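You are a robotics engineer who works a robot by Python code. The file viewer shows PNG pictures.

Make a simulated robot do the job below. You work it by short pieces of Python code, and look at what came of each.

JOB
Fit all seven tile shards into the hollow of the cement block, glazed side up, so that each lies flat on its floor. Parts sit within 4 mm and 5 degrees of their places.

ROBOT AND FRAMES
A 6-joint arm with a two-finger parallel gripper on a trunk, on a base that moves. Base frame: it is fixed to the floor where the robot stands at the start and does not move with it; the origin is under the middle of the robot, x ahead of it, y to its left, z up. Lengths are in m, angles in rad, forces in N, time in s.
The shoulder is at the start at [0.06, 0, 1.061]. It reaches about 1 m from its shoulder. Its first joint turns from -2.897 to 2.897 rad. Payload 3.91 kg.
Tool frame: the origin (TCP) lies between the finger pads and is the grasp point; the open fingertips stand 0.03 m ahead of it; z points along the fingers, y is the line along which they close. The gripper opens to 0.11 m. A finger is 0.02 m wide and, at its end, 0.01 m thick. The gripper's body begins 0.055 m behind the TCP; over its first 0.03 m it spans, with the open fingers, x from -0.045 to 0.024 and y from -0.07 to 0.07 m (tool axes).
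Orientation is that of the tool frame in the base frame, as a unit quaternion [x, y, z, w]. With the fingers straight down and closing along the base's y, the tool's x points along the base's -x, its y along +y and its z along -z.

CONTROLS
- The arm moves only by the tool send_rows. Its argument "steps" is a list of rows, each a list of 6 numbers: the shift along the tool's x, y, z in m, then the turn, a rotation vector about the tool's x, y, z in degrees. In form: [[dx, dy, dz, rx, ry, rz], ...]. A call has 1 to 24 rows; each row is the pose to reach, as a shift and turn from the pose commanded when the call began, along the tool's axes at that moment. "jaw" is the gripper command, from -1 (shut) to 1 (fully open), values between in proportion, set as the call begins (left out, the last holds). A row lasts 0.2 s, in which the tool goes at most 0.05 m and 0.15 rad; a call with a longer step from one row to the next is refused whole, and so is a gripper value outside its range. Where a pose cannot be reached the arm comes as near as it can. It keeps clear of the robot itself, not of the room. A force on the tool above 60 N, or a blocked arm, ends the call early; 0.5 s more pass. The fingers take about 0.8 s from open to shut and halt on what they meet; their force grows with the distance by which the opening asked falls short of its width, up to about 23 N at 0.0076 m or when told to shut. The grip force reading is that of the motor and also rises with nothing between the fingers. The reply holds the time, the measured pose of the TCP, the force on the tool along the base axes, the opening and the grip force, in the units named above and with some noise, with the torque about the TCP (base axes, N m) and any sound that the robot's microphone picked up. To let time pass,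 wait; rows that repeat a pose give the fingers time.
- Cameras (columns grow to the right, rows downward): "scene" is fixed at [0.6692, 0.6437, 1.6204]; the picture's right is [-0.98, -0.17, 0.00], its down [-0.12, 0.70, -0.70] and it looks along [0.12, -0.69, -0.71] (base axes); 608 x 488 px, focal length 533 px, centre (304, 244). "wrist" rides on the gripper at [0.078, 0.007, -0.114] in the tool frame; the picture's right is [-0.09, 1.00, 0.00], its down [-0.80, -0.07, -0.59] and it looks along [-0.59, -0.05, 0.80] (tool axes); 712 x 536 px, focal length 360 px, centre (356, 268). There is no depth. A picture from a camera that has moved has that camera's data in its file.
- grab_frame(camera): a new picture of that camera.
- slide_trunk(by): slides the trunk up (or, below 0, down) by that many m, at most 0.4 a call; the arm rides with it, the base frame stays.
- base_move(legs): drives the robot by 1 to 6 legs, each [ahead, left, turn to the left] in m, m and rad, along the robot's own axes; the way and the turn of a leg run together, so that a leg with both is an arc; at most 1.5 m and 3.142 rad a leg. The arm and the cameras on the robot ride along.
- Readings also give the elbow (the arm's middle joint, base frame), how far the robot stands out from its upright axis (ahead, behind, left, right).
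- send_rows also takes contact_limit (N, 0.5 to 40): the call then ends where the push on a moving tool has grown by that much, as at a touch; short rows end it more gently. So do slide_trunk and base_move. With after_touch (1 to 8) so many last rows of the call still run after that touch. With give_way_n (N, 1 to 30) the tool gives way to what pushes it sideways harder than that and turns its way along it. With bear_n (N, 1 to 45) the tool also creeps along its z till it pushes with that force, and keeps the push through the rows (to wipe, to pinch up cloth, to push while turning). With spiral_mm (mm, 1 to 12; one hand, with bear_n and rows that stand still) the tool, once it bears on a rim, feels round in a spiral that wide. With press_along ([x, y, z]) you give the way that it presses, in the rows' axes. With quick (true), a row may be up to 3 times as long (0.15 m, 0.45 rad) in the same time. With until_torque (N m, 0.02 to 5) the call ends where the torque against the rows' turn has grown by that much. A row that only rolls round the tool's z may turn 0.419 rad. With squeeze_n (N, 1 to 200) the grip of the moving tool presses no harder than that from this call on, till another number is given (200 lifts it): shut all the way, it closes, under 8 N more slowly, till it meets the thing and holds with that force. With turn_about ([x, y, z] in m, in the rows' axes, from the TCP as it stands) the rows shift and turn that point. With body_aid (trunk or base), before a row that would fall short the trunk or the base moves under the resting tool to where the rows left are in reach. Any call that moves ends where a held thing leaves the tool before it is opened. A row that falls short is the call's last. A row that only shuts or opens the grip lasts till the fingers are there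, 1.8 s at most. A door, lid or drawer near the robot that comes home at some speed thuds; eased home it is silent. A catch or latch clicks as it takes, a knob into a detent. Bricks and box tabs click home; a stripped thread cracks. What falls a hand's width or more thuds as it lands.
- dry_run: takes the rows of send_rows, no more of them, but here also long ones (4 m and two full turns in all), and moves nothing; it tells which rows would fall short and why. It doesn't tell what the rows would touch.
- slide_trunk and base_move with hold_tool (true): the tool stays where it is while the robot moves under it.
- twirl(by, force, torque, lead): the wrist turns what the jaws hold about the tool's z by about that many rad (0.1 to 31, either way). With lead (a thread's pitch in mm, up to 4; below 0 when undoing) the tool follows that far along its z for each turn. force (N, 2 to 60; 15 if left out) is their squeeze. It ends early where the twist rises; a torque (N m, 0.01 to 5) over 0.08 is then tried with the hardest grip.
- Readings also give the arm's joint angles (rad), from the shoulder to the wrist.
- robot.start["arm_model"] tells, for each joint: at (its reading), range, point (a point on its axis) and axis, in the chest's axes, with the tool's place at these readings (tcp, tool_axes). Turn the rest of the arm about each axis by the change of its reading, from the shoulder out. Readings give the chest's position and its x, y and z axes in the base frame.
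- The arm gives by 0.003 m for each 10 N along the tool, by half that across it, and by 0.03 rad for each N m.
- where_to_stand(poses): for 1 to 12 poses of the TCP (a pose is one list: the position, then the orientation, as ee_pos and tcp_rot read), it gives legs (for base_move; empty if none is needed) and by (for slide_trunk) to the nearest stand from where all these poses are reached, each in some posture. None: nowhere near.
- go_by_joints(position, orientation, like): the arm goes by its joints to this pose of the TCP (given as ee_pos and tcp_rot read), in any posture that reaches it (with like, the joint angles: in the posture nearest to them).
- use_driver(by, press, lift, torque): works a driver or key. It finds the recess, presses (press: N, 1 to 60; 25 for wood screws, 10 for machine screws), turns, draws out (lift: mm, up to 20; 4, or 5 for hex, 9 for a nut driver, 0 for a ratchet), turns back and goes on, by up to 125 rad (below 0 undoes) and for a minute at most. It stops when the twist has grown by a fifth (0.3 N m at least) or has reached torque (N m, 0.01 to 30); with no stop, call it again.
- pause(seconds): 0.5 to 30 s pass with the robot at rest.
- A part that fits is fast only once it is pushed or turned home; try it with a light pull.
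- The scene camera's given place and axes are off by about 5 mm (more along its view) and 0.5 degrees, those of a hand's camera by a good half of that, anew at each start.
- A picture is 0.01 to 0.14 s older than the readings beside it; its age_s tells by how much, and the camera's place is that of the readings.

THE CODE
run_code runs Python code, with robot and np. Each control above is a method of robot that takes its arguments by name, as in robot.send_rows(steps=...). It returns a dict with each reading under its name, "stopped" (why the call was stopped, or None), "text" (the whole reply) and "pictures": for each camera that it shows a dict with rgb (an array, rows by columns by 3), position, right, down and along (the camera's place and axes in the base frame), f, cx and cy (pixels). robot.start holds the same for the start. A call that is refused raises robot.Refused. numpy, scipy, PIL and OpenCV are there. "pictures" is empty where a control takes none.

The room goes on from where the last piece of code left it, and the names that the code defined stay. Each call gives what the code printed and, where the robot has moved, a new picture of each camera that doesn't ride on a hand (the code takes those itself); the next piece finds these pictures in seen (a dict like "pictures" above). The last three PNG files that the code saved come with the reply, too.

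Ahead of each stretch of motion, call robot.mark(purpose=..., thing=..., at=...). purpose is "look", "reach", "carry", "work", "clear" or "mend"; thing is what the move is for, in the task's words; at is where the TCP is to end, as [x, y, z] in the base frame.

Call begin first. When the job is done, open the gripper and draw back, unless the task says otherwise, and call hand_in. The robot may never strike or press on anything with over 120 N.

Request:
begin()

```text
The code runs in /workdir/runs/start0.
t: 0.0
ee_pos: [0.3843, -0.3118, 1.1283]
tcp_rot: [0.0, 1.0, 0.0, -0.001]
contact_force: [-0.7, 0.0, 0.1]
ft_torque: [-0.01, 0.02, 0.02]
width: 0.11
gripper_force: 0.0
joint angles: [0.618, 0.365, 0.0, 1.478, -0.002, 1.297, -0.616]
elbow: [0.1483, -0.0606, 1.4826]
trunk travel left (down, up): [-0.476, 0.064]
robot x, y, heading: [-0.0012, 0.0004, 0.001]
stands out: [0.474, 0.28, 0.28, 0.381]
chest position: [0.0033, -0.0029, 1.061]
chest axes: [[1.0, 0.0, -0.0024], [0.0, 1.0, 0.0027], [0.0024, -0.0027, 1.0]]
at 0 s; pictures: scene
```

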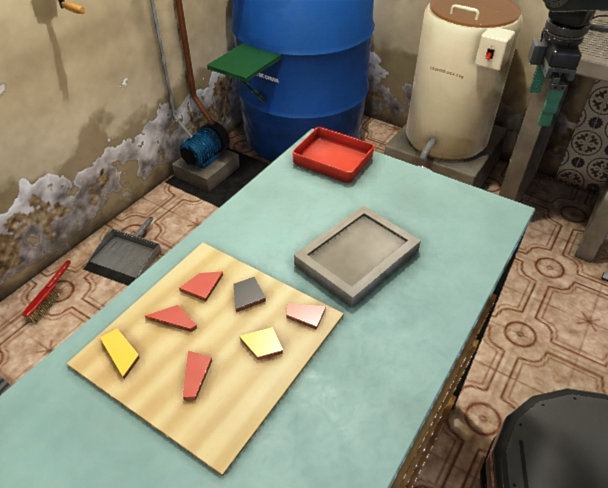

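```python
from PIL import Image
import json
def show(d,ind=0):
    for k,v in d.items():
        if k=='pictures':
            for c,p in v.items():
                print(c,{a:(b if a!='rgb' else b.shape) for a,b in p.items()})
        else: print(k,':',v)
show(robot.start)
w=robot.grab_frame(camera='wrist')
show(w)
Image.fromarray(w['pictures']['wrist']['rgb']).save('w0.png')
s=robot.start['pictures']['scene']
Image.fromarray(s['rgb']).resize((1216,976),Image.LANCZOS).save('s0.png')
```

```text
stopped : None
text : t: 0.0
ee_pos: [0.3843, -0.3118, 1.1283]
tcp_rot: [0.0, 1.0, 0.0, -0.001]
contact_force: [-0.7, 0.0, 0.1]
ft_torque: [-0.01, 0.02, 0.02]
width: 0.11
gripper_force: 0.0
joint angles: [0.618, 0.365, 0.0, 1.478, -0.002, 1.297, -0.616]
elbow: [0.1483, -0.0606, 1.4826]
trunk travel left (down, up): [-0.476, 0.064]
robot x, y, heading: [-0.0012, 0.0004, 0.001]
stands out: [0.474, 0.28, 0.28, 0.381]
chest position: [0.0033, -0.0029, 1.061]
chest axes: [[1.0, 0.0, -0.0024], [0.0, 1.0, 0.0027], [0.0024, -0.0027, 1.0]]
t : 0.0
ee_pos : [0.3843, -0.3118, 1.1283]
tcp_rot : [0.0, 1.0, 0.0, -0.001]
contact_force : [-0.7, 0.0, 0.1]
ft_torque : [-0.01, 0.02, 0.02]
width : 0.11
gripper_force : 0.0
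joint angles : [0.618, 0.365, 0.0, 1.478, -0.002, 1.297, -0.616]
elbow : [0.1483, -0.0606, 1.4826]
trunk travel left (down, up) : [-0.476, 0.064]
robot x, y, heading : [-0.0012, 0.0004, 0.001]
stands out : [0.474, 0.28, 0.28, 0.381]
chest position : [0.0033, -0.0029, 1.061]
chest axes : [[1.0, 0.0, -0.0024], [0.0, 1.0, 0.0027], [0.0024, -0.0027, 1.0]]
scene {'position': array([0.6692, 0.6437, 1.6204]), 'right': array([-0.9847, -0.1741,  0.    ]), 'down': array([-0.1238,  0.7004, -0.7029]), 'along': array([ 0.1224, -0.6922, -0.7113]), 'f': 533.3, 'cx': 304.0, 'cy': 244.0, 'age_s': 0.068, 'rgb': (488, 608, 3)}
wrist {'position': array([ 0.306 , -0.3035,  1.2411]), 'right': array([ 8.810e-02,  9.961e-01, -7.000e-04]), 'down': array([ 0.8027, -0.0705,  0.5922]), 'along': array([ 0.5898, -0.0527, -0.8058]), 'f': 359.5, 'cx': 356.0, 'cy': 268.0, 'age_s': 0.029, 'rgb': (536, 712, 3)}
arm_model : {'at': [0.61715, 0.36547, 0.0, 1.47742, -0.00087, 1.29643, -0.61662], 'range': [[-2.86234, 2.86234], [-1.46608, 2.05949], [0.0, 0.0], [0.03491, 2.6529], [-2.86234, 2.86234], [-2.00713, 2.00713], [-3.00197, 3.00197]], 'point': [[0.0579, 0.0024, -0.18], [0.0574, 0.0029, 0.0], [0.0947, -0.0235, 0.1206], [0.1436, -0.0579, 0.4198], [0.2233, -0.1146, 0.3411], [0.3781, -0.3043, 0.2762], [0.3784, -0.3046, 0.2062]], 'axis': [[0.0024, -0.0027, -1.0], [0.5788, 0.8155, -0.0008], [0.0, 0.0, 0.0], [0.5788, 0.8155, -0.0008], [0.7861, -0.5582, -0.2653], [0.5786, 0.8156, -0.0017], [0.0037, -0.0047, -1.0]], 'slides': [False, False, False, False, False, False, False], 'tcp': [0.3789, -0.3053, 0.0712], 'tool_axes': [[-1.0, 0.0003, -0.0037], [0.0004, 1.0, -0.0047], [0.0037, -0.0047, -1.0]]}
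stopped : None
text : taken
taken : 
wrist {'position': array([ 0.306 , -0.3035,  1.2411]), 'right': array([ 8.810e-02,  9.961e-01, -7.000e-04]), 'down': array([ 0.8027, -0.0705,  0.5922]), 'along': array([ 0.5898, -0.0527, -0.8058]), 'f': 359.5, 'cx': 356.0, 'cy': 268.0, 'age_s': 0.029, 'rgb': (536, 712, 3)}
at 0 s; pictures: w0.png, s0.png
```

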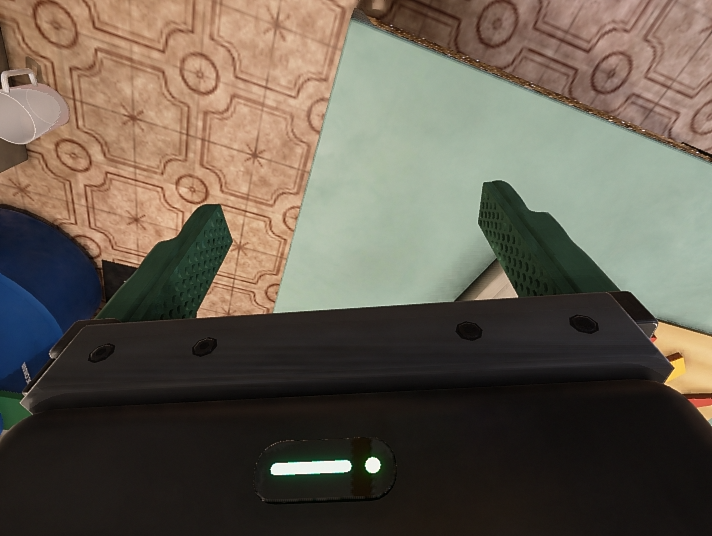

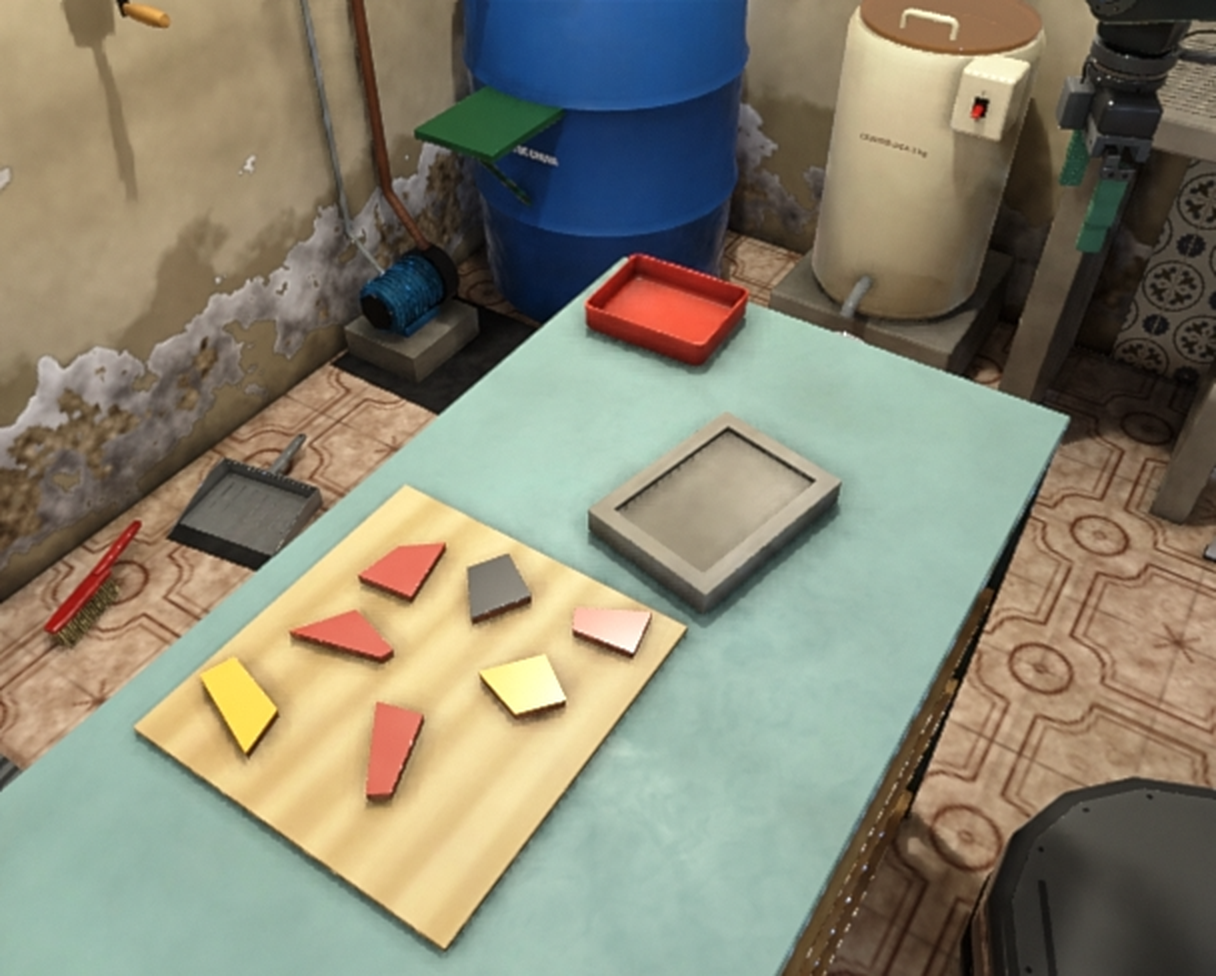

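```python
import cv2
from scipy.spatial.transform import Rotation as Rot
def ray(c,u,v):
    d=c['along']+c['right']*(u-c['cx'])/c['f']+c['down']*(v-c['cy'])/c['f']
    return np.array(c['position']),d/np.linalg.norm(d)
def onz(c,u,v,z):
    o,d=ray(c,u,v); return o+d*(z-o[2])/d[2]
def proj(c,P):
    q=np.asarray(P)-c['position']; z=q@c['along']
    return np.stack([c['cx']+c['f']*(q@c['right'])/z,c['cy']+c['f']*(q@c['down'])/z],-1)
def tri(rs):
    A=np.zeros((3,3));b=np.zeros(3)
    for o,d in rs:
        M=np.eye(3)-np.outer(d,d);A+=M;b+=M@o
    p=np.linalg.solve(A,b)
    return p,[np.linalg.norm(np.cross(p-o,d)) for o,d in rs]
W0=w['pictures']['wrist']
print(tri([ray(s,535,207.5),ray(W0,352,17)]))
print(tri([ray(s,420,241),ray(W0,497,259)]))
ims=[robot.grab_frame(camera='scene')['pictures']['scene']['rgb'].astype(float) for i in range(12)]
S0=dict(s);S0['rgb']=np.mean(ims,0)
print(np.std(ims,0).mean())
def crop(img,x0,y0,x1,y1,k,name):
    a=np.clip(img,0,255).astype(np.uint8)[y0:y1,x0:x1]
    Image.fromarray(a).resize(((x1-x0)*k,(y1-y0)*k),Image.BICUBIC).save(name)
crop(S0['rgb'],60,230,350,420,5,'a.png')
crop(S0['rgb'],280,195,435,315,8,'b.png')
```

```text
(array([ 0.31913438, -0.30974206,  0.84375018]), [np.float64(0.004162120504032872), np.float64(0.0041621205040329)])
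(array([ 0.57643841, -0.14581985,  0.86472632]), [np.float64(0.006133649669060941), np.float64(0.006133649669060717)])
0.7683053153711843
at 0 s; pictures: a.png, b.png
```

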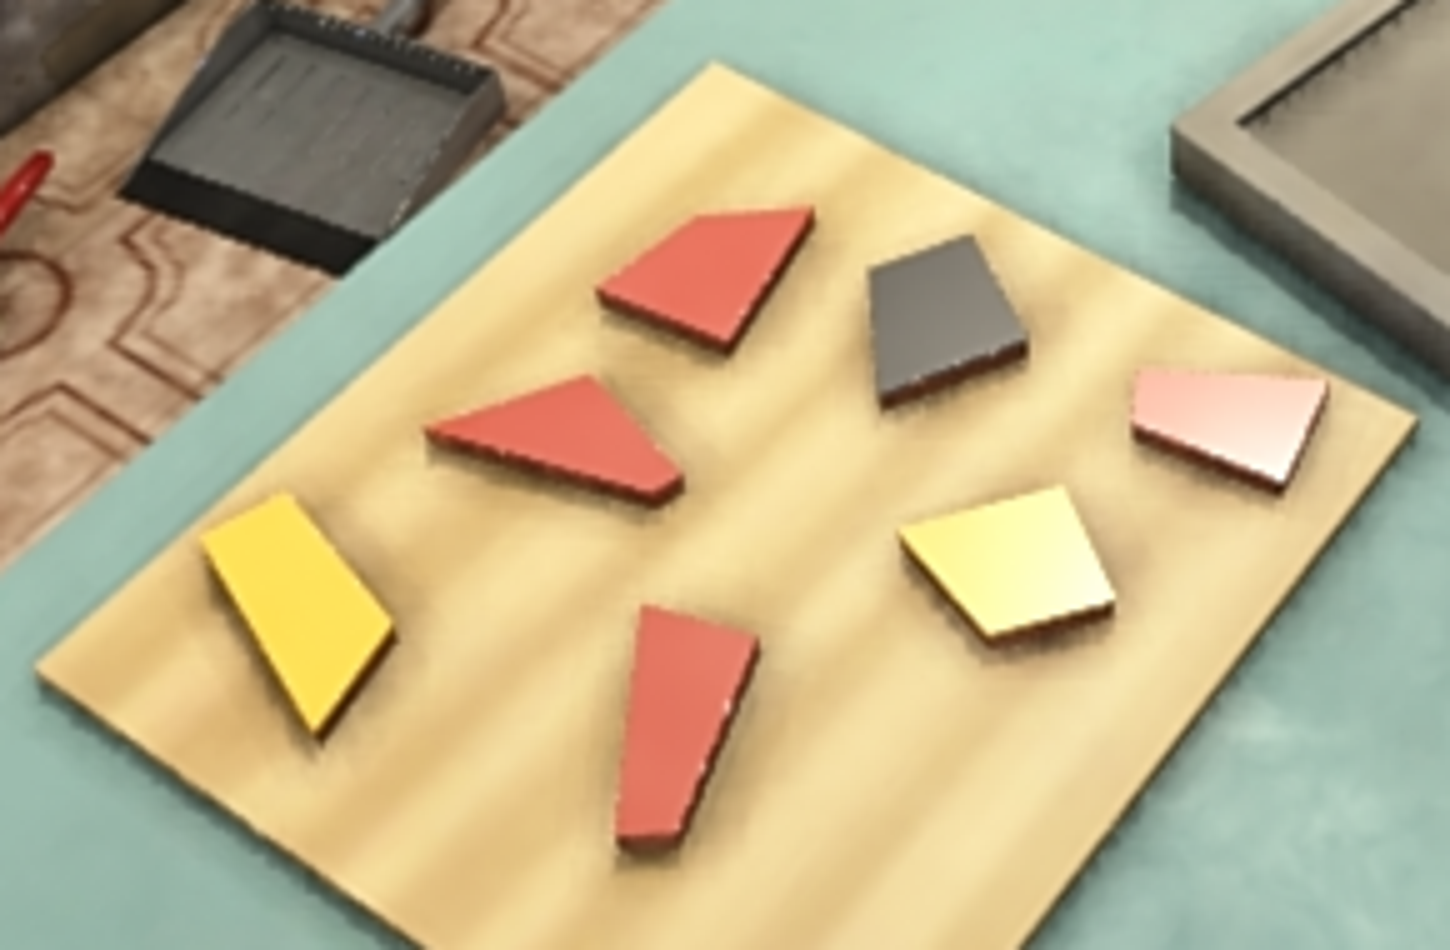

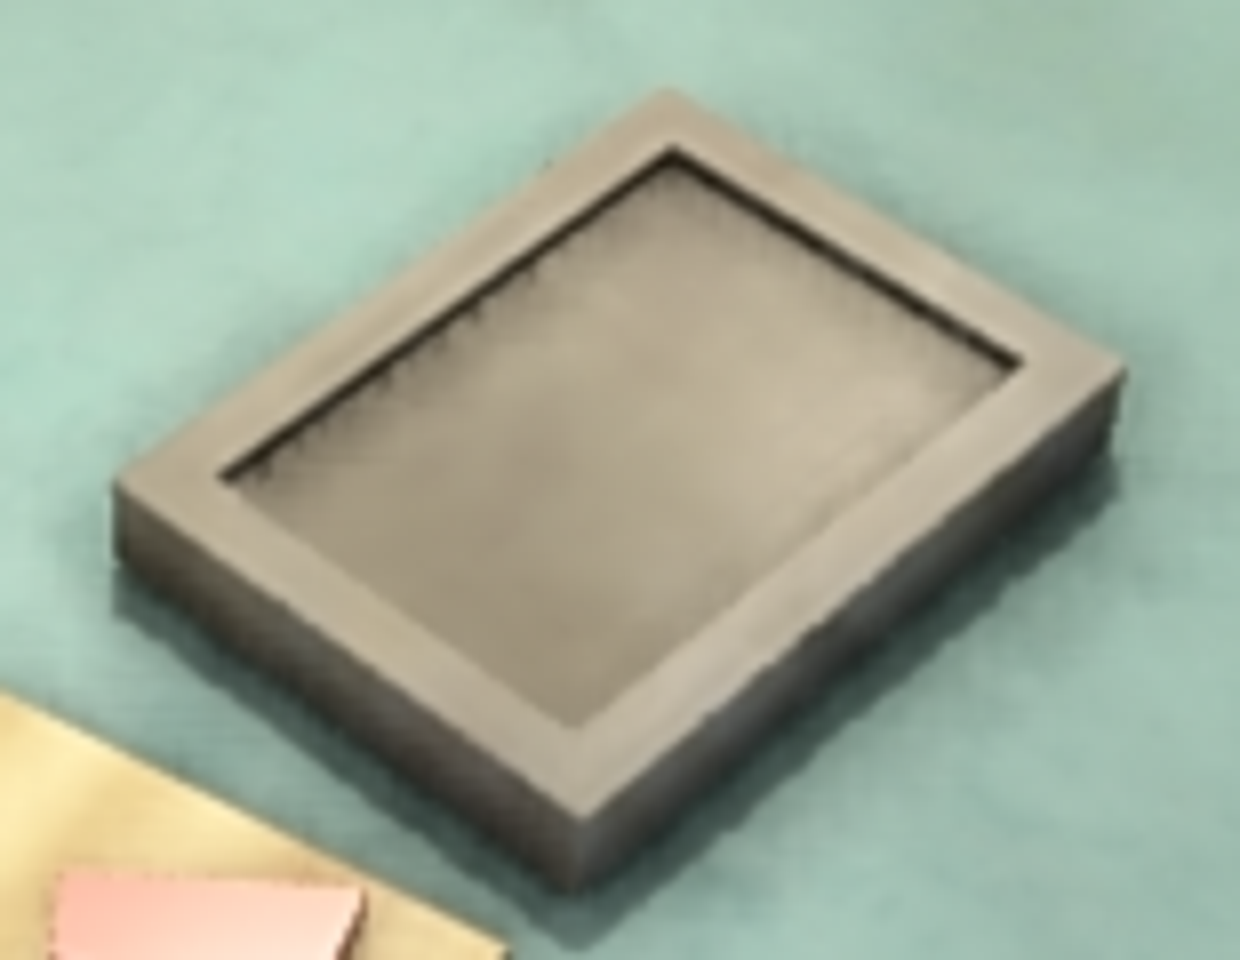

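```python
def A(p): return (60+p[0]/5-0.0,230+p[1]/5-0.0)
def B(p): return (280+p[0]/8,195+p[1]/8)
px={'R1':[(597,290),(697,216),(814,206),(731,343)],
'K':[(867,270),(973,234),(1028,340),(880,397)],
'P':[(1137,370),(1329,379),(1283,483),(1131,423)],
'R2':[(424,430),(591,374),(684,477),(657,496)],
'Y2':[(897,527),(1063,485),(1116,599),(988,638)],
'Y1':[(200,538),(285,490),(394,625),(316,736)],
'R3':[(642,604),(760,636),(681,832),(615,838)]}
def desc(P):
    P=np.array(P)[:,:2]; n=len(P)
    L=[np.linalg.norm(P[(i+1)%n]-P[i])*1000 for i in range(n)]
    an=[]
    for i in range(n):
        a=P[i-1]-P[i];b=P[(i+1)%n]-P[i]
        an.append(np.degrees(np.arccos(a@b/np.linalg.norm(a)/np.linalg.norm(b))))
    ar=0.5*sum(P[i,0]*P[(i+1)%n,1]-P[i,1]*P[(i+1)%n,0] for i in range(n))*1e6
    return 'L',np.round(L,1),'ang',np.round(an,1),'area',round(ar)
np.set_printoptions(precision=4,suppress=True,linewidth=160)
poly0={}
for k,v in px.items():
    P=np.array([onz(s,*A(p),0.853) for p in v])[::-1]; poly0[k]=P
    print(k,P.mean(0),*desc(P))
hin=np.array([onz(s,*B(p),0.868) for p in [(217,477),(673,144),(1027,362),(574,731)]])[::-1]
hout=np.array([onz(s,*B(p),0.868) for p in [(112,484),(668,86),(1129,368),(583,821)]])[::-1]
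print(hin,*desc(hin));print(hout,*desc(hout))
bd=np.array([onz(s,*p,0.843) for p in [(67.5,363),(203,242),(343.5,313),(222,473)]]);print(bd,*desc(bd))
```

```text
R1 [0.973  0.0311 0.853 ] L [71.3 44.7 49.1 59.1] ang [ 83.7  64.3 137.8  74.2] area 2829
K [0.883  0.0381 0.853 ] L [58.3 56.8 42.7 60.9] ang [ 72.9  92.2  89.7 105.2] area 2910
P [0.7712 0.0674 0.853 ] L [60.  49.2 69.9 24. ] ang [112.   84.9  72.6  90.5] area 2311
R2 [0.9898 0.1198 0.853 ] L [11.6 61.  60.9 92. ] ang [117.5  93.  106.9  42.6] area 2250
Y2 [0.8289 0.1418 0.853 ] L [45.  51.  59.4 56.2] ang [107.6  87.   95.6  69.9] area 2715
Y1 [1.0654 0.1973 0.853 ] L [45.  74.5 31.6 96.6] ang [ 58.2 116.6  92.7  92.4] area 3023
R3 [0.9238 0.2227 0.853 ] L [20.6 73.7 43.2 86.6] ang [ 87.3 108.5  94.2  70. ] area 2480
[[ 0.6931  0.0041  0.868 ]
 [ 0.5952 -0.1352  0.868 ]
 [ 0.6901 -0.2008  0.868 ]
 [ 0.7876 -0.0609  0.868 ]] L [170.2 115.4 170.6 114.7] ang [90.6 89.6 90.2 89.6] area 19602
[[ 0.6882  0.0301  0.868 ]
 [ 0.5701 -0.1375  0.868 ]
 [ 0.6936 -0.2237  0.868 ]
 [ 0.8123 -0.0542  0.868 ]] L [205.  150.6 206.9 150.1] ang [91.  89.7 90.1 89.1] area 30959
[[ 1.1451  0.2329  0.843 ]
 [ 1.0086 -0.0824  0.843 ]
 [ 0.7016  0.0483  0.843 ]
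 [ 0.8385  0.3639  0.843 ]] L [343.6 333.6 344.  333.4] ang [89.7 90.4 89.6 90.3] area -114651
at 0 s; pictures: none, as the robot has not moved
```

```python
from scipy.ndimage import map_coordinates, gaussian_filter
def samp(img,pts):
    pts=np.asarray(pts)
    return np.stack([map_coordinates(img[...,c],[pts[...,1]-0.5,pts[...,0]-0.5],order=1,mode='nearest') for c in range(3)],-1)
def overlay(c,polys,x0,y0,x1,y1,k,name,img=None):
    img=c['rgb'] if img is None else img
    a=np.clip(img,0,255).astype(np.uint8)[y0:y1,x0:x1]
    a=np.array(Image.fromarray(a).resize(((x1-x0)*k,(y1-y0)*k),Image.BICUBIC))
    for P in polys:
        q=(proj(c,P)-[x0,y0])*k-0.5
        cv2.polylines(a,[np.round(q*16).astype(np.int32)],True,(0,0,255),1,cv2.LINE_AA,4)
    Image.fromarray(a).save(name)
th=np.linspace(0,2*np.pi,60)
circ=lambda r,z:np.c_[r*np.cos(th),r*np.sin(th),z+0*th]
overlay(S0,[circ(0.28,0.0),circ(0.28,0.2),circ(0.28,0.3)],380,180,608,488,3,'a.png')
for p in [(535,207.5),(500,275),(470,335),(430,414),(391,487)]:
    print(onz(s,*p,0.84))
print(onz(s,0,392,0.84),onz(s,313,127,0.84))
```

```text
[ 0.3213 -0.316   0.84  ]
[ 0.4132 -0.0986  0.84  ]
[0.4765 0.0552 0.84  ]
[0.5443 0.2181 0.84  ]
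[0.5976 0.34   0.84  ]
[1.2283 0.3005 0.84  ] [ 0.8554 -0.5453  0.84  ]
at 0 s; pictures: a.png
```

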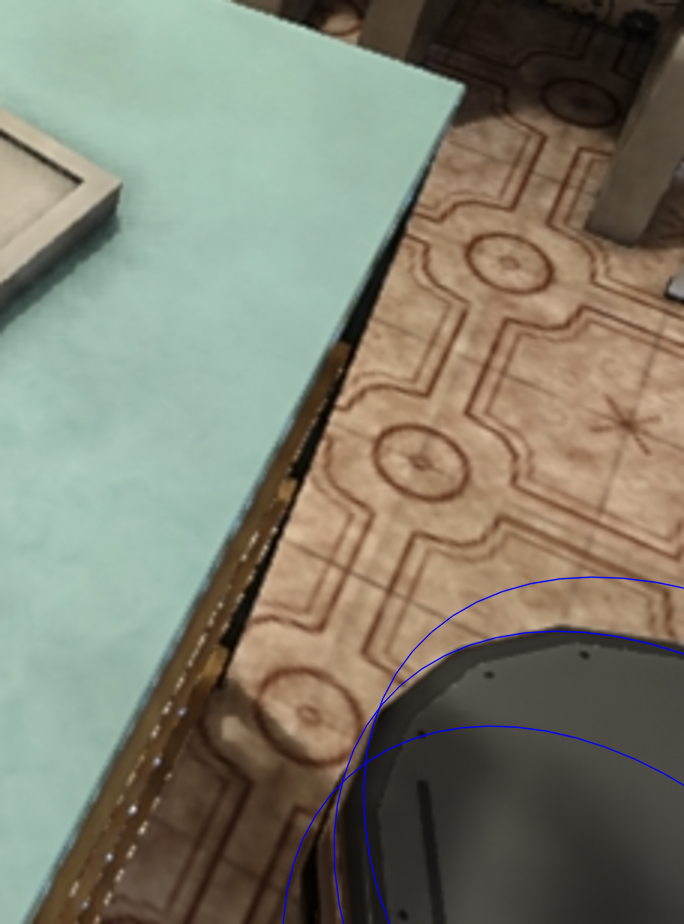

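```python
ang=np.arctan2(0.5976-0.3213,0.34+0.316); print(np.degrees(ang))
nT=np.array([np.cos(ang),-np.sin(ang),0]); tT=np.array([np.sin(ang),np.cos(ang),0])
print('edge a',nT@[0.3213,-0.316,0])
for z in [0.1,0.2,0.3,0.4,0.5,0.6,0.7]:
    print(z,[round(nT@onz(s,380+u/3,180+v/3,z),3) for u,v in [(225,650),(295,485),(350,345)]])
print('plinth',nT@onz(s,380+232/3,180+680/3,0),nT@onz(s,380+410/3,180+230/3,0))
def qdown(yaw):
    # yaw 0: tool x=-X, y=+Y
    return (Rot.from_euler('z',yaw)*Rot.from_quat([0,1,0,0])).as_quat()
poses=[list(P.mean(0)+[0,0,0.03])+list(qdown(-ang)) for P in poly0.values()]+[list(hin.mean(0)+[0,0,0.03])+list(qdown(-ang))]
print(robot.where_to_stand(poses=poses)['text'])
```

```text
22.84029177977769
edge a 0.4187667501966365
0.1 [np.float64(0.422), np.float64(0.432), np.float64(0.447)]
0.2 [np.float64(0.419), np.float64(0.428), np.float64(0.442)]
0.3 [np.float64(0.415), np.float64(0.424), np.float64(0.437)]
0.4 [np.float64(0.411), np.float64(0.42), np.float64(0.431)]
0.5 [np.float64(0.408), np.float64(0.415), np.float64(0.426)]
0.6 [np.float64(0.404), np.float64(0.411), np.float64(0.421)]
0.7 [np.float64(0.4), np.float64(0.407), np.float64(0.416)]
plinth 0.40585741172616246 0.4500849452689443
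legs: [[0.3, 0.45, 0.0]]
by: 0.0
at 0 s; pictures: scene
```

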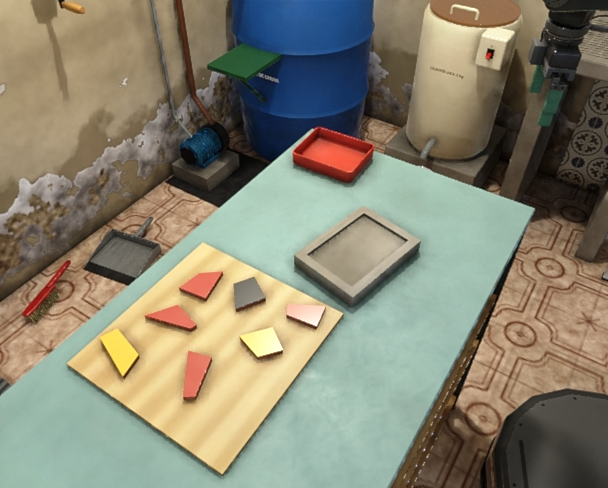

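```python
def edge_pts(c,img,P,i,w=2.5,trim=0.15,inref=2.5):
    # first colour change going outward from the top face
    n=len(P); a=proj(c,P[i]); b=proj(c,P[(i+1)%n]); cen=proj(c,P.mean(0))
    L=np.linalg.norm(b-a); t=(b-a)/L; nn=np.array([t[1],-t[0]])
    if nn@((a+b)/2-cen)<0: nn=-nn
    m=max(trim*L,min(2.5,0.3*L))
    ss=np.linspace(m,L-m,max(4,int(L*1.5)))
    ds=np.arange(-w,w+1e-6,0.1)
    out=[]
    for s_ in ss:
        pts=a+t*s_+ds[:,None]*nn
        pr=np.mean([samp(img,pts+t*e) for e in (-0.6,0,0.6)],0)
        g=np.linalg.norm(np.gradient(gaussian_filter(pr,(3,0),mode='nearest'),axis=0),axis=1)
        pk=[j for j in range(1,len(g)-1) if g[j]>=g[j-1] and g[j]>g[j+1] and g[j]>0.4*g.max()]
        if not pk: continue
        j=pk[0]
        lo=max(0,j-8);hi=min(len(g),j+9)
        ww=np.clip(g[lo:hi]-0.6*g[j],0,None)
        out.append(a+t*s_+nn*(ww@ds[lo:hi]/ww.sum()))
    return np.array(out)
def fitline(Q):
    keep=np.ones(len(Q),bool)
    for it in range(3):
        m=Q[keep].mean(0);u,sv,vt=np.linalg.svd(Q[keep]-m);nn=vt[1]
        r=(Q-m)@nn; keep=np.abs(r)<=max(2.2*r[keep].std(),1e-9)
    return nn,nn@m
def refine(c,img,P,z,its=2,**kw):
    P=P.copy()
    for it in range(its):
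        ls=[]
        for i in range(len(P)):
            q=edge_pts(c,img,P,i,**kw); Q=np.array([onz(c,*p,z)[:2] for p in q]); ls.append(fitline(Q))
        P=np.array([np.r_[np.linalg.solve([ls[i-1][0],ls[i][0]],[ls[i-1][1],ls[i][1]]),z] for i in range(len(P))])
    return P
poly1={k:refine(S0,S0['rgb'],P,0.853) for k,P in poly0.items()}
for k,P in poly1.items(): print(k,*desc(P))
overlay(S0,list(poly1.values()),90,260,340,410,6,'a.png')
```

```text
R1 L [70.7 45.7 48.6 58.4] ang [ 85.1  63.7 137.1  74.2] area 2812
K L [61.  57.2 42.2 60.7] ang [ 71.5  90.4  90.  108. ] area 2962
P L [58.6 48.6 70.2 24.7] ang [115.3  85.2  73.   86.5] area 2284
R2 L [12.4 60.5 60.5 90.2] ang [120.6  89.7 106.9  42.9] area 2230
Y2 L [45.1 51.6 60.4 55. ] ang [111.4  84.8  95.1  68.8] area 2707
Y1 L [45.5 73.1 32.1 96.6] ang [ 58.9 115.7  96.1  89.3] area 3049
R3 L [19.7 74.7 43.9 86.9] ang [ 91.3 105.3  94.3  69.1] area 2491
at 0 s; pictures: a.png
```

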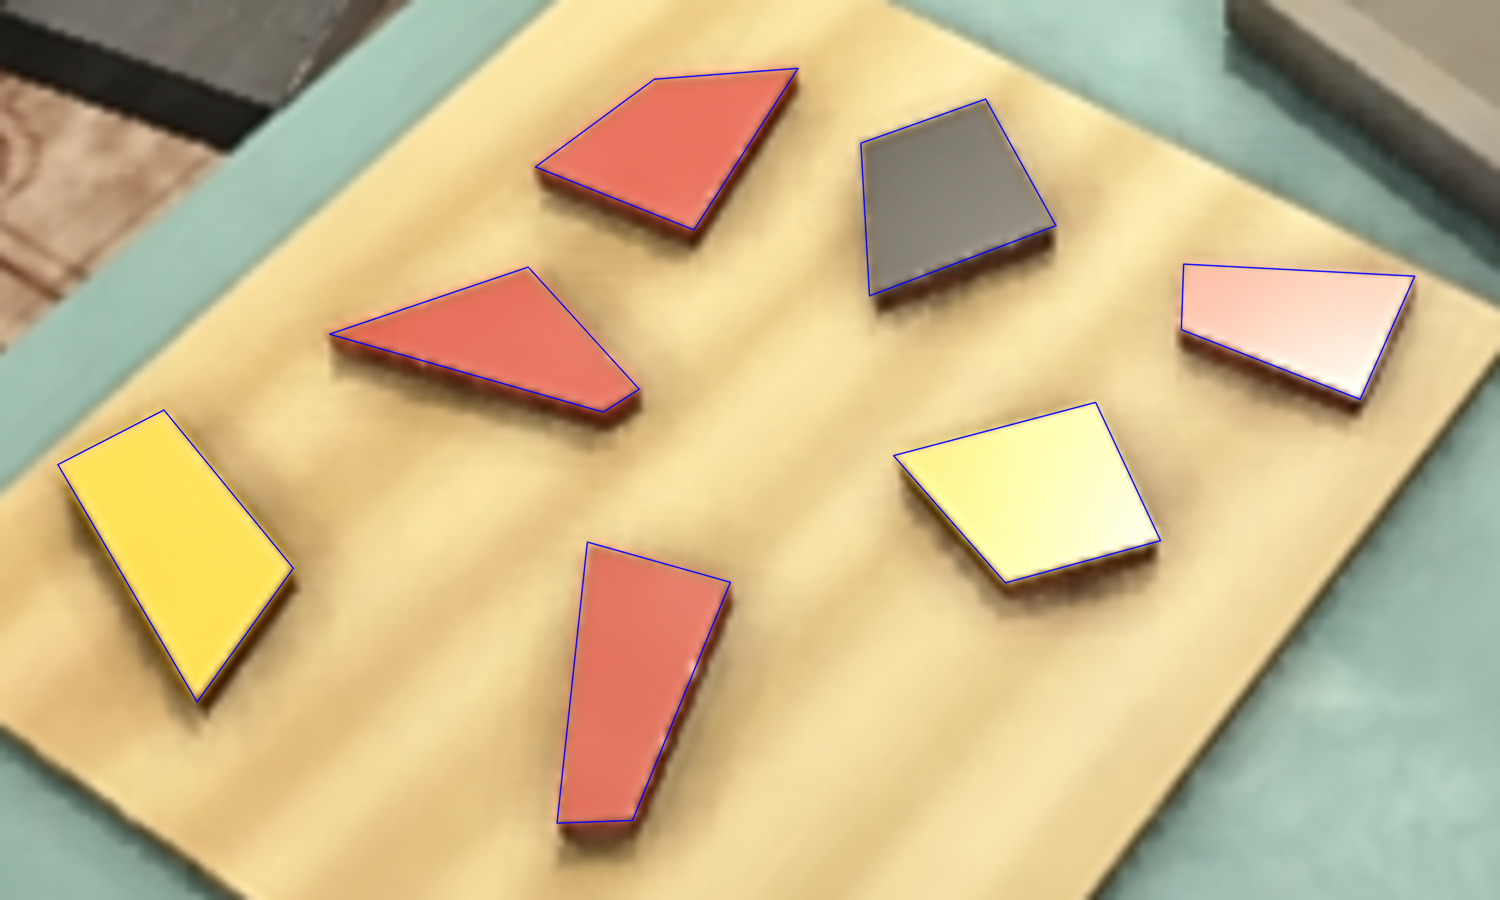

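```python
import itertools
def offset(P,g):
    n=len(P);ls=[]
    for i in range(n):
        t=P[(i+1)%n]-P[i];t=t/np.linalg.norm(t);nn=np.array([t[1],-t[0]]);ls.append((nn,nn@P[i]+g))
    return np.array([np.linalg.solve([ls[i-1][0],ls[i][0]],[ls[i-1][1],ls[i][1]]) for i in range(n)])
def R2d(a): return np.array([[np.cos(a),-np.sin(a)],[np.sin(a),np.cos(a)]])
def angs(P):
    n=len(P);o=[]
    for i in range(n):
        a=P[i-1]-P[i];b=P[(i+1)%n]-P[i]
        o.append(np.degrees(np.arctan2(b[0]*a[1]-b[1]*a[0],a@b))%360)
    return np.array(o)
def merges(Aa,Bb):
    PA,pa,ca=Aa;PB,pb,cb=Bb;na,nb=len(PA),len(PB);aa,ab=angs(PA),angs(PB);out=[]
    for i in range(na):
        for j in range(nb):
            ea=PA[(i+1)%na]-PA[i];eb=PB[(j+1)%nb]-PB[j]
            dl=np.linalg.norm(ea)-np.linalg.norm(eb)
            d1=aa[i]+ab[(j+1)%nb]-180;d2=aa[(i+1)%na]+ab[j]-180
            if abs(dl)>5 or abs(d1)>8 or abs(d2)>8: continue
            r=np.arctan2(-ea[1],-ea[0])-np.arctan2(eb[1],eb[0]);Rm=R2d(r)
            t=(PA[i]+ea/2)-Rm@(PB[j]+eb/2)
            QB=PB@Rm.T+t
            P=np.array([PA[(i+2+k)%na] for k in range(na-2)]+[QB[(j+2+k)%nb] for k in range(nb-2)])
            parts=dict(pa);parts.update({k:v@Rm.T+t for k,v in pb.items()})
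            out.append((P,parts,ca+cb+(dl/2)**2+(d1/3)**2+(d2/3)**2))
    return out
def solve(poly,g=0.6):
    names=list(poly);D={}
    for k in names:
        P=poly[k][:,:2]*1000;D[frozenset([k])]=[(offset(P,g),{k:P},0)]
    for n in range(2,8):
        for S in itertools.combinations(names,n):
            S=frozenset(S);res=[];f=sorted(S)[0]
            for m in range(1,n):
                for T in itertools.combinations(S,m):
                    T=frozenset(T)
                    if f not in T: continue
                    for a in D.get(T,[]):
                        for b in D.get(S-T,[]): res+=merges(a,b)
            if res: D[S]=sorted(res,key=lambda x:x[2])[:60]
    return D
D=solve(poly1)
for S,v in D.items():
    if len(S)>1:
        for r in v[:4]: print(sorted(S),round(r[2],1),*desc(r[0]/1000))
```

```text
['R1', 'R2'] 4.0 L [ 46.9 112.3  92.1  85.7] ang [ 63.4 138.1  42.9 115.6] area 5319
['R1', 'Y1'] 0.9 L [49.6 93.1 98.3 94.2] ang [137.2  75.1  89.5  58.1] area 6165
['K', 'R2'] 0.5 L [ 43.2 124.3  92.1  71.7] ang [ 89.7 107.   42.2 121.1] area 5397
['P', 'Y2'] 3.0 L [ 71.6  81.6  46.1 103. ] ang [ 73.7  90.  112.   84.3] area 5283
['R3', 'Y2'] 0.3 L [ 20.7 128.5  61.8 144.8] ang [ 91.6 105.1  94.4  68.9] area 5464
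['K', 'R1', 'R2'] 6.2 L [124.3 138.8  49.6 102.9] ang [104.1  43.9 140.1  71.8] area 8407
['R1', 'R2', 'Y1'] 2.1 L [ 93.1 111.1  61.5 112.8] ang [ 74.8  88.9  89.  107.2] area 8485
['P', 'R3', 'Y2'] 3.4 L [ 71.6 170.   20.7 178.7] ang [ 73.   90.4  91.9 104.7] area 7880
['P', 'R3', 'Y2'] 3.5 L [ 71.6 170.   20.7 178.7] ang [ 73.   90.4  91.9 104.7] area 7880
['K', 'R1', 'R2', 'Y1'] 2.6 L [ 43.2 174.6  93.1 169.5] ang [ 89.5 107.1  74.5  88.9] area 11498
['K', 'R1', 'R2', 'Y1'] 2.6 L [ 43.2 174.6  93.1 169.5] ang [ 89.5 107.1  74.5  88.9] area 11498
['K', 'P', 'R1', 'R2', 'R3', 'Y1', 'Y2'] 6.1 L [174.6 113.9 178.7 114.8] ang [107.2  74.8 105.2  72.9] area 19396
['K', 'P', 'R1', 'R2', 'R3', 'Y1', 'Y2'] 6.2 L [174.6 113.9 178.7 114.8] ang [107.2  74.8 105.2  72.9] area 19396
['K', 'P', 'R1', 'R2', 'R3', 'Y1', 'Y2'] 6.2 L [174.6 113.9 178.7 114.8] ang [107.2  74.8 105.2  72.9] area 19396
['K', 'P', 'R1', 'R2', 'R3', 'Y1', 'Y2'] 6.2 L [174.6 113.9 178.7 114.8] ang [107.2  74.8 105.2  72.9] area 19396
at 0 s; pictures: none, as the robot has not moved
```

```python
full=D[frozenset(poly1)]
rect=[r for r in full if np.abs(angs(r[0])-90).max()<6]
for r in rect: print(round(r[2],1),*desc(r[0]/1000))
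P,parts,_=rect[0]
Ls=[np.linalg.norm(P[(i+1)%4]-P[i]) for i in range(4)];i=int(np.argmax(Ls))
e=(P[(i+1)%4]-P[i])+(P[(i+2)%4]-P[(i+3)%4]);r=-np.arctan2(e[1],e[0])
lay0={k:(v-P.mean(0))@R2d(r).T for k,v in parts.items()}
cols={'R1':(220,80,70),'R2':(200,60,90),'R3':(230,110,70),'P':(250,160,160),'K':(100,100,100),'Y1':(250,210,40),'Y2':(250,240,130)}
def drawlay(lay,name,W=170,H=115,extra=[]):
    k=5;im=np.full((800,1100,3),255,np.uint8)
    T=lambda p:np.round((np.asarray(p)*[k,-k]+[550,400])*16).astype(np.int32)
    cv2.polylines(im,[T([[-W/2,-H/2],[W/2,-H/2],[W/2,H/2],[-W/2,H/2]])],True,(0,0,0),1,cv2.LINE_AA,4)
    for n,v in lay.items():
        cv2.fillPoly(im,[T(v)],cols[n],cv2.LINE_AA,4)
        c=v.mean(0);cv2.putText(im,n,tuple(int(x) for x in T(c)//16),0,0.8,(0,0,0),2)
        for j in range(len(v)):
            m=(v[j]+v[(j+1)%len(v)])/2;m=m+(c-m)/np.linalg.norm(c-m)*4
            cv2.putText(im,'e%d'%j,tuple(int(x) for x in T(m)//16-[10,-5]),0,0.5,(0,0,120),1)
    for e in extra: cv2.polylines(im,[T(e)],True,(0,130,0),2,cv2.LINE_AA,4)
    Image.fromarray(im).save(name)
drawlay(lay0,'a.png')
for k,v in lay0.items(): print(k,np.round(v,1).tolist())
```

```text
10.2 L [169.5 114.2 170.  114.4] ang [89.7 90.6 89.5 90.2] area 19409
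10.2 L [169.5 114.2 170.  114.4] ang [89.7 90.6 89.5 90.2] area 19409
10.2 L [169.5 114.2 170.  114.4] ang [89.7 90.6 89.5 90.2] area 19409
10.3 L [169.5 114.2 170.  114.4] ang [89.7 90.6 89.5 90.2] area 19409
K [[-25.5, -3.9], [-26.5, 57.1], [-83.8, 56.5], [-83.4, 14.4]]
R1 [[83.0, 23.2], [12.5, 17.4], [36.1, -21.8], [82.8, -35.1]]
Y1 [[-12.1, 57.6], [11.0, 18.4], [83.8, 24.5], [84.5, 56.6]]
R2 [[-13.0, 56.7], [-25.3, 56.6], [-24.3, -3.8], [33.9, -20.4]]
P [[-60.2, -54.8], [-38.8, -0.2], [-85.3, 13.7], [-84.8, -56.5]]
R3 [[84.0, -56.6], [84.7, -36.9], [13.3, -14.8], [-2.8, -55.6]]
Y2 [[-4.2, -56.0], [12.3, -14.1], [-37.2, 0.4], [-59.3, -55.8]]
at 0 s; pictures: a.png
```

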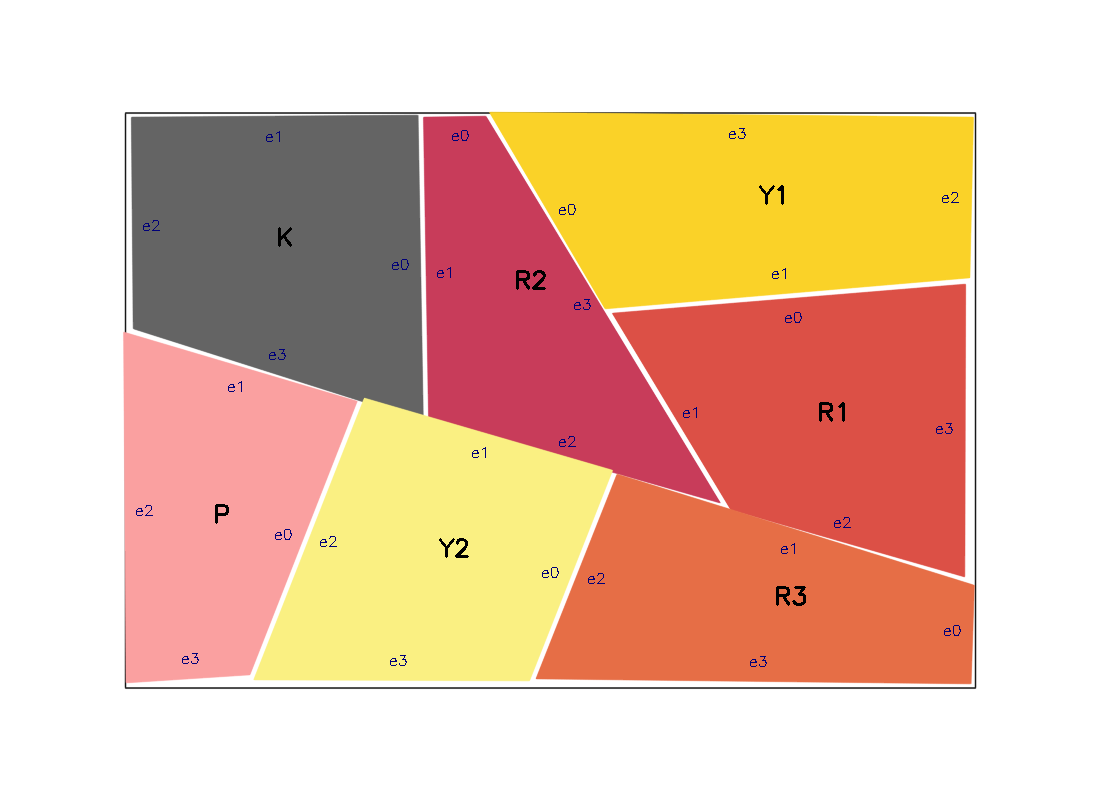

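```python
from scipy.optimize import least_squares
am=robot.start['arm_model']
AT=np.array(am['at']);PT=np.array(am['point']);AX=np.array(am['axis']);RG=np.array(am['range'])
def fk(q):
    p=np.array(am['tcp']);R=np.array(am['tool_axes']).T
    for j in range(6,-1,-1):
        if j==2: continue
        r=Rot.from_rotvec(AX[j]/np.linalg.norm(AX[j])*(q[j]-AT[j])).as_matrix()
        p=PT[j]+r@(p-PT[j]);R=r@R
    return p,R
def Rdown(yaw): return Rot.from_quat(qdown(yaw)).as_matrix()
def ik(p,yaw,stand,zc=1.061,q0=None):
    Rb=Rot.from_euler('z',stand[2]).as_matrix()
    pl=Rb.T@(np.array(p)-[stand[0],stand[1],zc]);Rl=Rb.T@Rdown(yaw)
    az=np.arctan2(pl[1],pl[0]-0.06)
    q=AT.copy();q[0]=-az-0.1;q[6]=-(yaw-stand[2])-q[0];q[1]=0.9;q[3]=0.9;q[5]=1.3
    idx=[0,1,3,4,5,6]
    def f(x):
        qq=q.copy();qq[idx]=x;a,R=fk(qq)
        return np.r_[a-pl,0.3*Rot.from_matrix(R@Rl.T).as_rotvec()]
    r=least_squares(f,q[idx]);q[idx]=r.x
    return q,np.linalg.norm(r.fun)
for a_,b_ in [(0.10,0.5),(0.09,0.52),(0.08,0.55),(0.10,0.55)]:
    st=list((nT*a_+tT*b_)[:2])+[-ang]
    print(a_,b_,np.round(st,3))
    for k in ['Y1','R1']:
        for z in [0.88,0.95]:
            print('  ',k,z,*ik(np.r_[poly1[k].mean(0)[:2],z],-ang,st))
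    print('   blk',*ik(np.r_[hin.mean(0)[:2],0.9],-ang,st))
```

```text
0.1 0.5 [ 0.286  0.422 -0.399]
   Y1 0.88 [-0.2096  1.3482  0.      0.4242  0.0032  1.371   0.2089] 8.296398386832858e-09
   Y1 0.95 [-0.2093  1.275   0.      0.3812  0.0032  1.4871  0.2089] 1.701732444971316e-09
   R1 0.88 [ 0.0428  1.2861  0.      0.562   0.0027  1.296  -0.0436] 3.3646530690041163e-10
   R1 0.95 [ 0.0431  1.2075  0.      0.5253  0.0027  1.4113 -0.0436] 1.6792763861173945e-11
   blk [ 0.4536  0.9892  0.      1.1504  0.0017  1.0053 -0.4545] 4.3961072134459915e-13
0.09 0.52 [ 0.285  0.444 -0.399]
   Y1 0.88 [-0.181   1.3766  0.      0.3622  0.0032  1.4046  0.1804] 6.3999561762843585e-15
   Y1 0.95 [-0.1807  1.3062  0.      0.3152  0.0031  1.522   0.1805] 1.182493967256516e-08
   R1 0.88 [ 0.0692  1.3254  0.      0.4759  0.0026  1.3428 -0.0698] 2.543923907460253e-09
   R1 0.95 [ 0.0694  1.2501  0.      0.4357  0.0026  1.4584 -0.0698] 3.2194850943278203e-10
   blk [ 0.4753  1.0246  0.      1.0729  0.0016  1.0474 -0.4761] 1.1317658546476352e-13
0.08 0.55 [ 0.287  0.476 -0.399]
   Y1 0.88 [-0.1401  1.4079  0.      0.294   0.0031  1.4417  0.1396] 2.0490757953181334e-13
   Y1 0.95 [-0.1398  1.341   0.      0.2413  0.003   1.5612  0.1397] 7.185459846448216e-14
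   R1 0.88 [ 0.1078  1.3785  0.      0.3598  0.0025  1.4059 -0.1082] 6.739241612513612e-15
   R1 0.95 [ 0.108   1.3082  0.      0.3127  0.0025  1.5234 -0.1082] 1.2948506333061794e-08
   blk [ 0.5092  1.0738  0.      0.9657  0.0014  1.1055 -0.5099] 4.042013203944558e-14
0.1 0.55 [ 0.306  0.468 -0.399]
   Y1 0.88 [-0.1438  1.3331  0.      0.4577  0.0031  1.3528  0.1431] 3.822573738702172e-09
   Y1 0.95 [-0.1435  1.2585  0.      0.4165  0.0031  1.4685  0.1431] 5.778491731771896e-10
   R1 0.88 [ 0.1107  1.311   0.      0.5076  0.0025  1.3256 -0.1113] 1.2127409904744765e-09
   R1 0.95 [ 0.1109  1.2344  0.      0.4688  0.0025  1.441  -0.1113] 1.1074144100713377e-10
   blk [ 0.5246  1.0414  0.      1.0363  0.0013  1.0672 -0.5252] 6.69236488245069e-14
at 0 s; pictures: none, as the robot has not moved
```

```python
goal=(nT*0.10+tT*0.52)[:2];thb=-ang
V=np.array([[np.sin(thb)/thb,-(1-np.cos(thb))/thb],[(1-np.cos(thb))/thb,np.sin(thb)/thb]])
leg=np.linalg.solve(V,goal-np.array([-0.0012,0.0004]));print(goal,leg)
tcp_end=np.r_[goal+R2d(thb)@[0.3855,-0.3122],1.128]
robot.mark(purpose='reach',thing='tile shards',at=tcp_end.tolist())
r=robot.base_move(legs=[[float(leg[0]),float(leg[1]),float(thb)]])
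print(r['text'],r['stopped'])
VIEWS=[]
def snap(tag,n=4,rd=None):
    ps=[robot.grab_frame(camera='wrist')['pictures']['wrist'] for i in range(n)]
    c=dict(ps[-1]);c['rgb']=np.mean([p['rgb'].astype(np.float32) for p in ps],0);c['tag']=tag
    c['position']=np.mean([p['position'] for p in ps],0)
    c['rd']=rd
    VIEWS.append(c);return c
def save(c,name,k=2):
    a=np.clip(c['rgb'],0,255).astype(np.uint8)
    Image.fromarray(a).resize((a.shape[1]*k,a.shape[0]*k),Image.BICUBIC).save(name)
c=snap('stand',rd=r);save(c,'w.png')
```

```text
[0.294  0.4404] [0.2036 0.493 ]
t: 3.2
ee_pos: [0.5275, 0.0007, 1.1275]
tcp_rot: [0.202, 0.979, 0.002, 0.0]
contact_force: [0.2, 0.0, 0.3]
ft_torque: [-0.02, 0.03, 0.0]
width: 0.11
gripper_force: 0.1
joint angles: [0.62, 0.374, 0.0, 1.47, 0.0, 1.3, -0.618]
elbow: [0.4112, 0.3233, 1.4781]
trunk travel left (down, up): [-0.476, 0.064]
robot x, y, heading: [0.298, 0.4394, -0.411]
stands out: [0.474, 0.28, 0.28, 0.382]
chest position: [0.2977, 0.4378, 1.0599]
chest axes: [[0.9181, -0.3964, -0.0004], [0.3964, 0.9181, 0.0012], [-0.0001, -0.0012, 1.0]] None
at 3 s; pictures: scene, w.png
```

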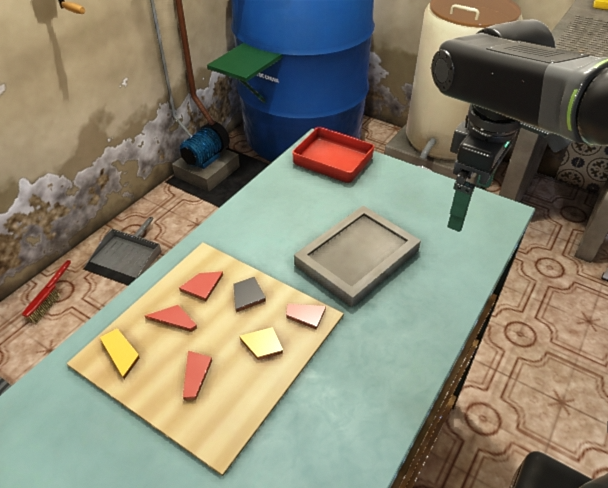

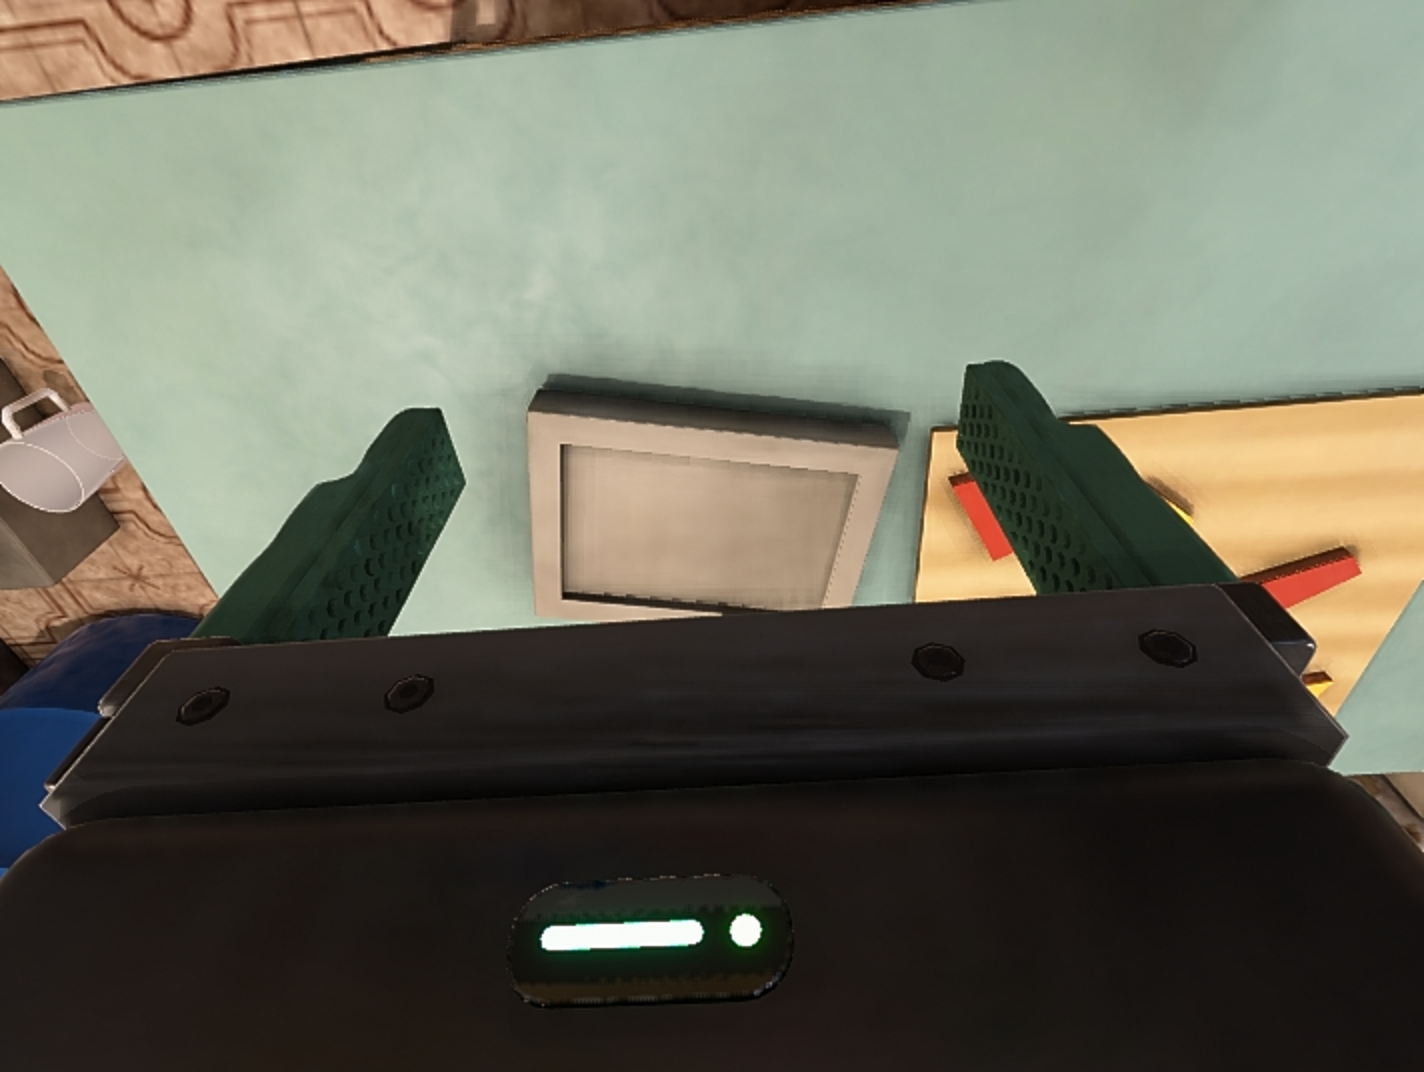

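```python
STAND=[0.298,0.4394,-0.411]
def centroid(P):
    P=np.asarray(P)[:,:2];x,y=P[:,0],P[:,1];x1,y1=np.roll(x,-1),np.roll(y,-1);cr=x*y1-x1*y
    return np.array([((x+x1)*cr).sum(),((y+y1)*cr).sum()])/(3*cr.sum())
def fit2(Pa,Pb):
    a=Pa[:,:2]-Pa[:,:2].mean(0);b=Pb[:,:2]-Pb[:,:2].mean(0)
    t=np.arctan2((a[:,0]*b[:,1]-a[:,1]*b[:,0]).sum(),(a*b).sum())
    return t,Pb[:,:2].mean(0)-R2d(t)@Pa[:,:2].mean(0)
wrap=lambda a:(a+np.pi)%(2*np.pi)-np.pi
flush={'K':0,'Y2':0,'Y1':3,'R2':3,'R1':1,'R3':3,'P':2}
hy=np.arctan2(*(hin[0]-hin[1])[1::-1]);print(np.degrees(hy))
for H in [hy,hy-np.pi]:
    print('layout yaw',np.degrees(H))
    for k in flush:
        t,_=fit2(lay0[k],poly1[k]*1000);d=wrap(H-t)
        e=poly1[k][(flush[k]+1)%4]-poly1[k][flush[k]];y=np.arctan2(e[1],e[0])
        o=[]
        for yy in (y,y+np.pi):
            y0=wrap(yy-STAND[2]);o.append((round(np.degrees(y0)),round(np.degrees(y0+d))))
        print('  ',k,round(np.degrees(d)),o)
c=VIEWS[0]
for ps,pw in [((1027,362),(562,443)),((574,731),(859,474)),((673,144),(562,601)),((1129,368),(527,411)),((583,821),(898,448))]:
    print(tri([ray(s,*B(ps)),ray(c,pw[0]/2,pw[1]/2)]))
print(tri([ray(s,343.5,313),ray(c,931/2,431/2)]))
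```

```text
54.89236683948064
layout yaw 54.89236683948064
   K -70 [(-120, -191), (60, -11)]
   Y2 -85 [(-129, -213), (51, -33)]
   Y1 97 [(161, 258), (-19, 78)]
   R2 4 [(-165, -160), (15, 20)]
   R1 -20 [(39, 20), (-141, -160)]
   R3 -49 [(127, 78), (-53, -102)]
   P -41 [(30, -11), (-150, -191)]
layout yaw -125.10763316051937
   K 110 [(-120, -11), (60, 169)]
   Y2 95 [(-129, -33), (51, 147)]
   Y1 -83 [(161, 78), (-19, -102)]
   R2 -176 [(-165, -340), (15, -160)]
   R1 160 [(39, 200), (-141, 20)]
   R3 131 [(127, 258), (-53, 78)]
   P 139 [(30, 169), (-150, -11)]
(array([ 0.5961, -0.1359,  0.8686]), [np.float64(0.0012797713257557668), np.float64(0.0012797713257558469)])
(array([0.6937, 0.0101, 0.8765]), [np.float64(0.0012577219451415703), np.float64(0.0012577219451416243)])
(array([ 0.692 , -0.2017,  0.8726]), [np.float64(0.004475802454384642), np.float64(0.004475802454384634)])
(array([ 0.5706, -0.1433,  0.864 ]), [np.float64(0.0016874736109008218), np.float64(0.0016874736109010768)])
(array([0.6886, 0.0361, 0.8763]), [np.float64(0.0008292795747403412), np.float64(0.0008292795747404482)])
(array([0.7013, 0.0571, 0.8547]), [np.float64(0.00017901766218013926), np.float64(0.00017901766218020562)])
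at 3 s; pictures: none, as the robot has not moved
```

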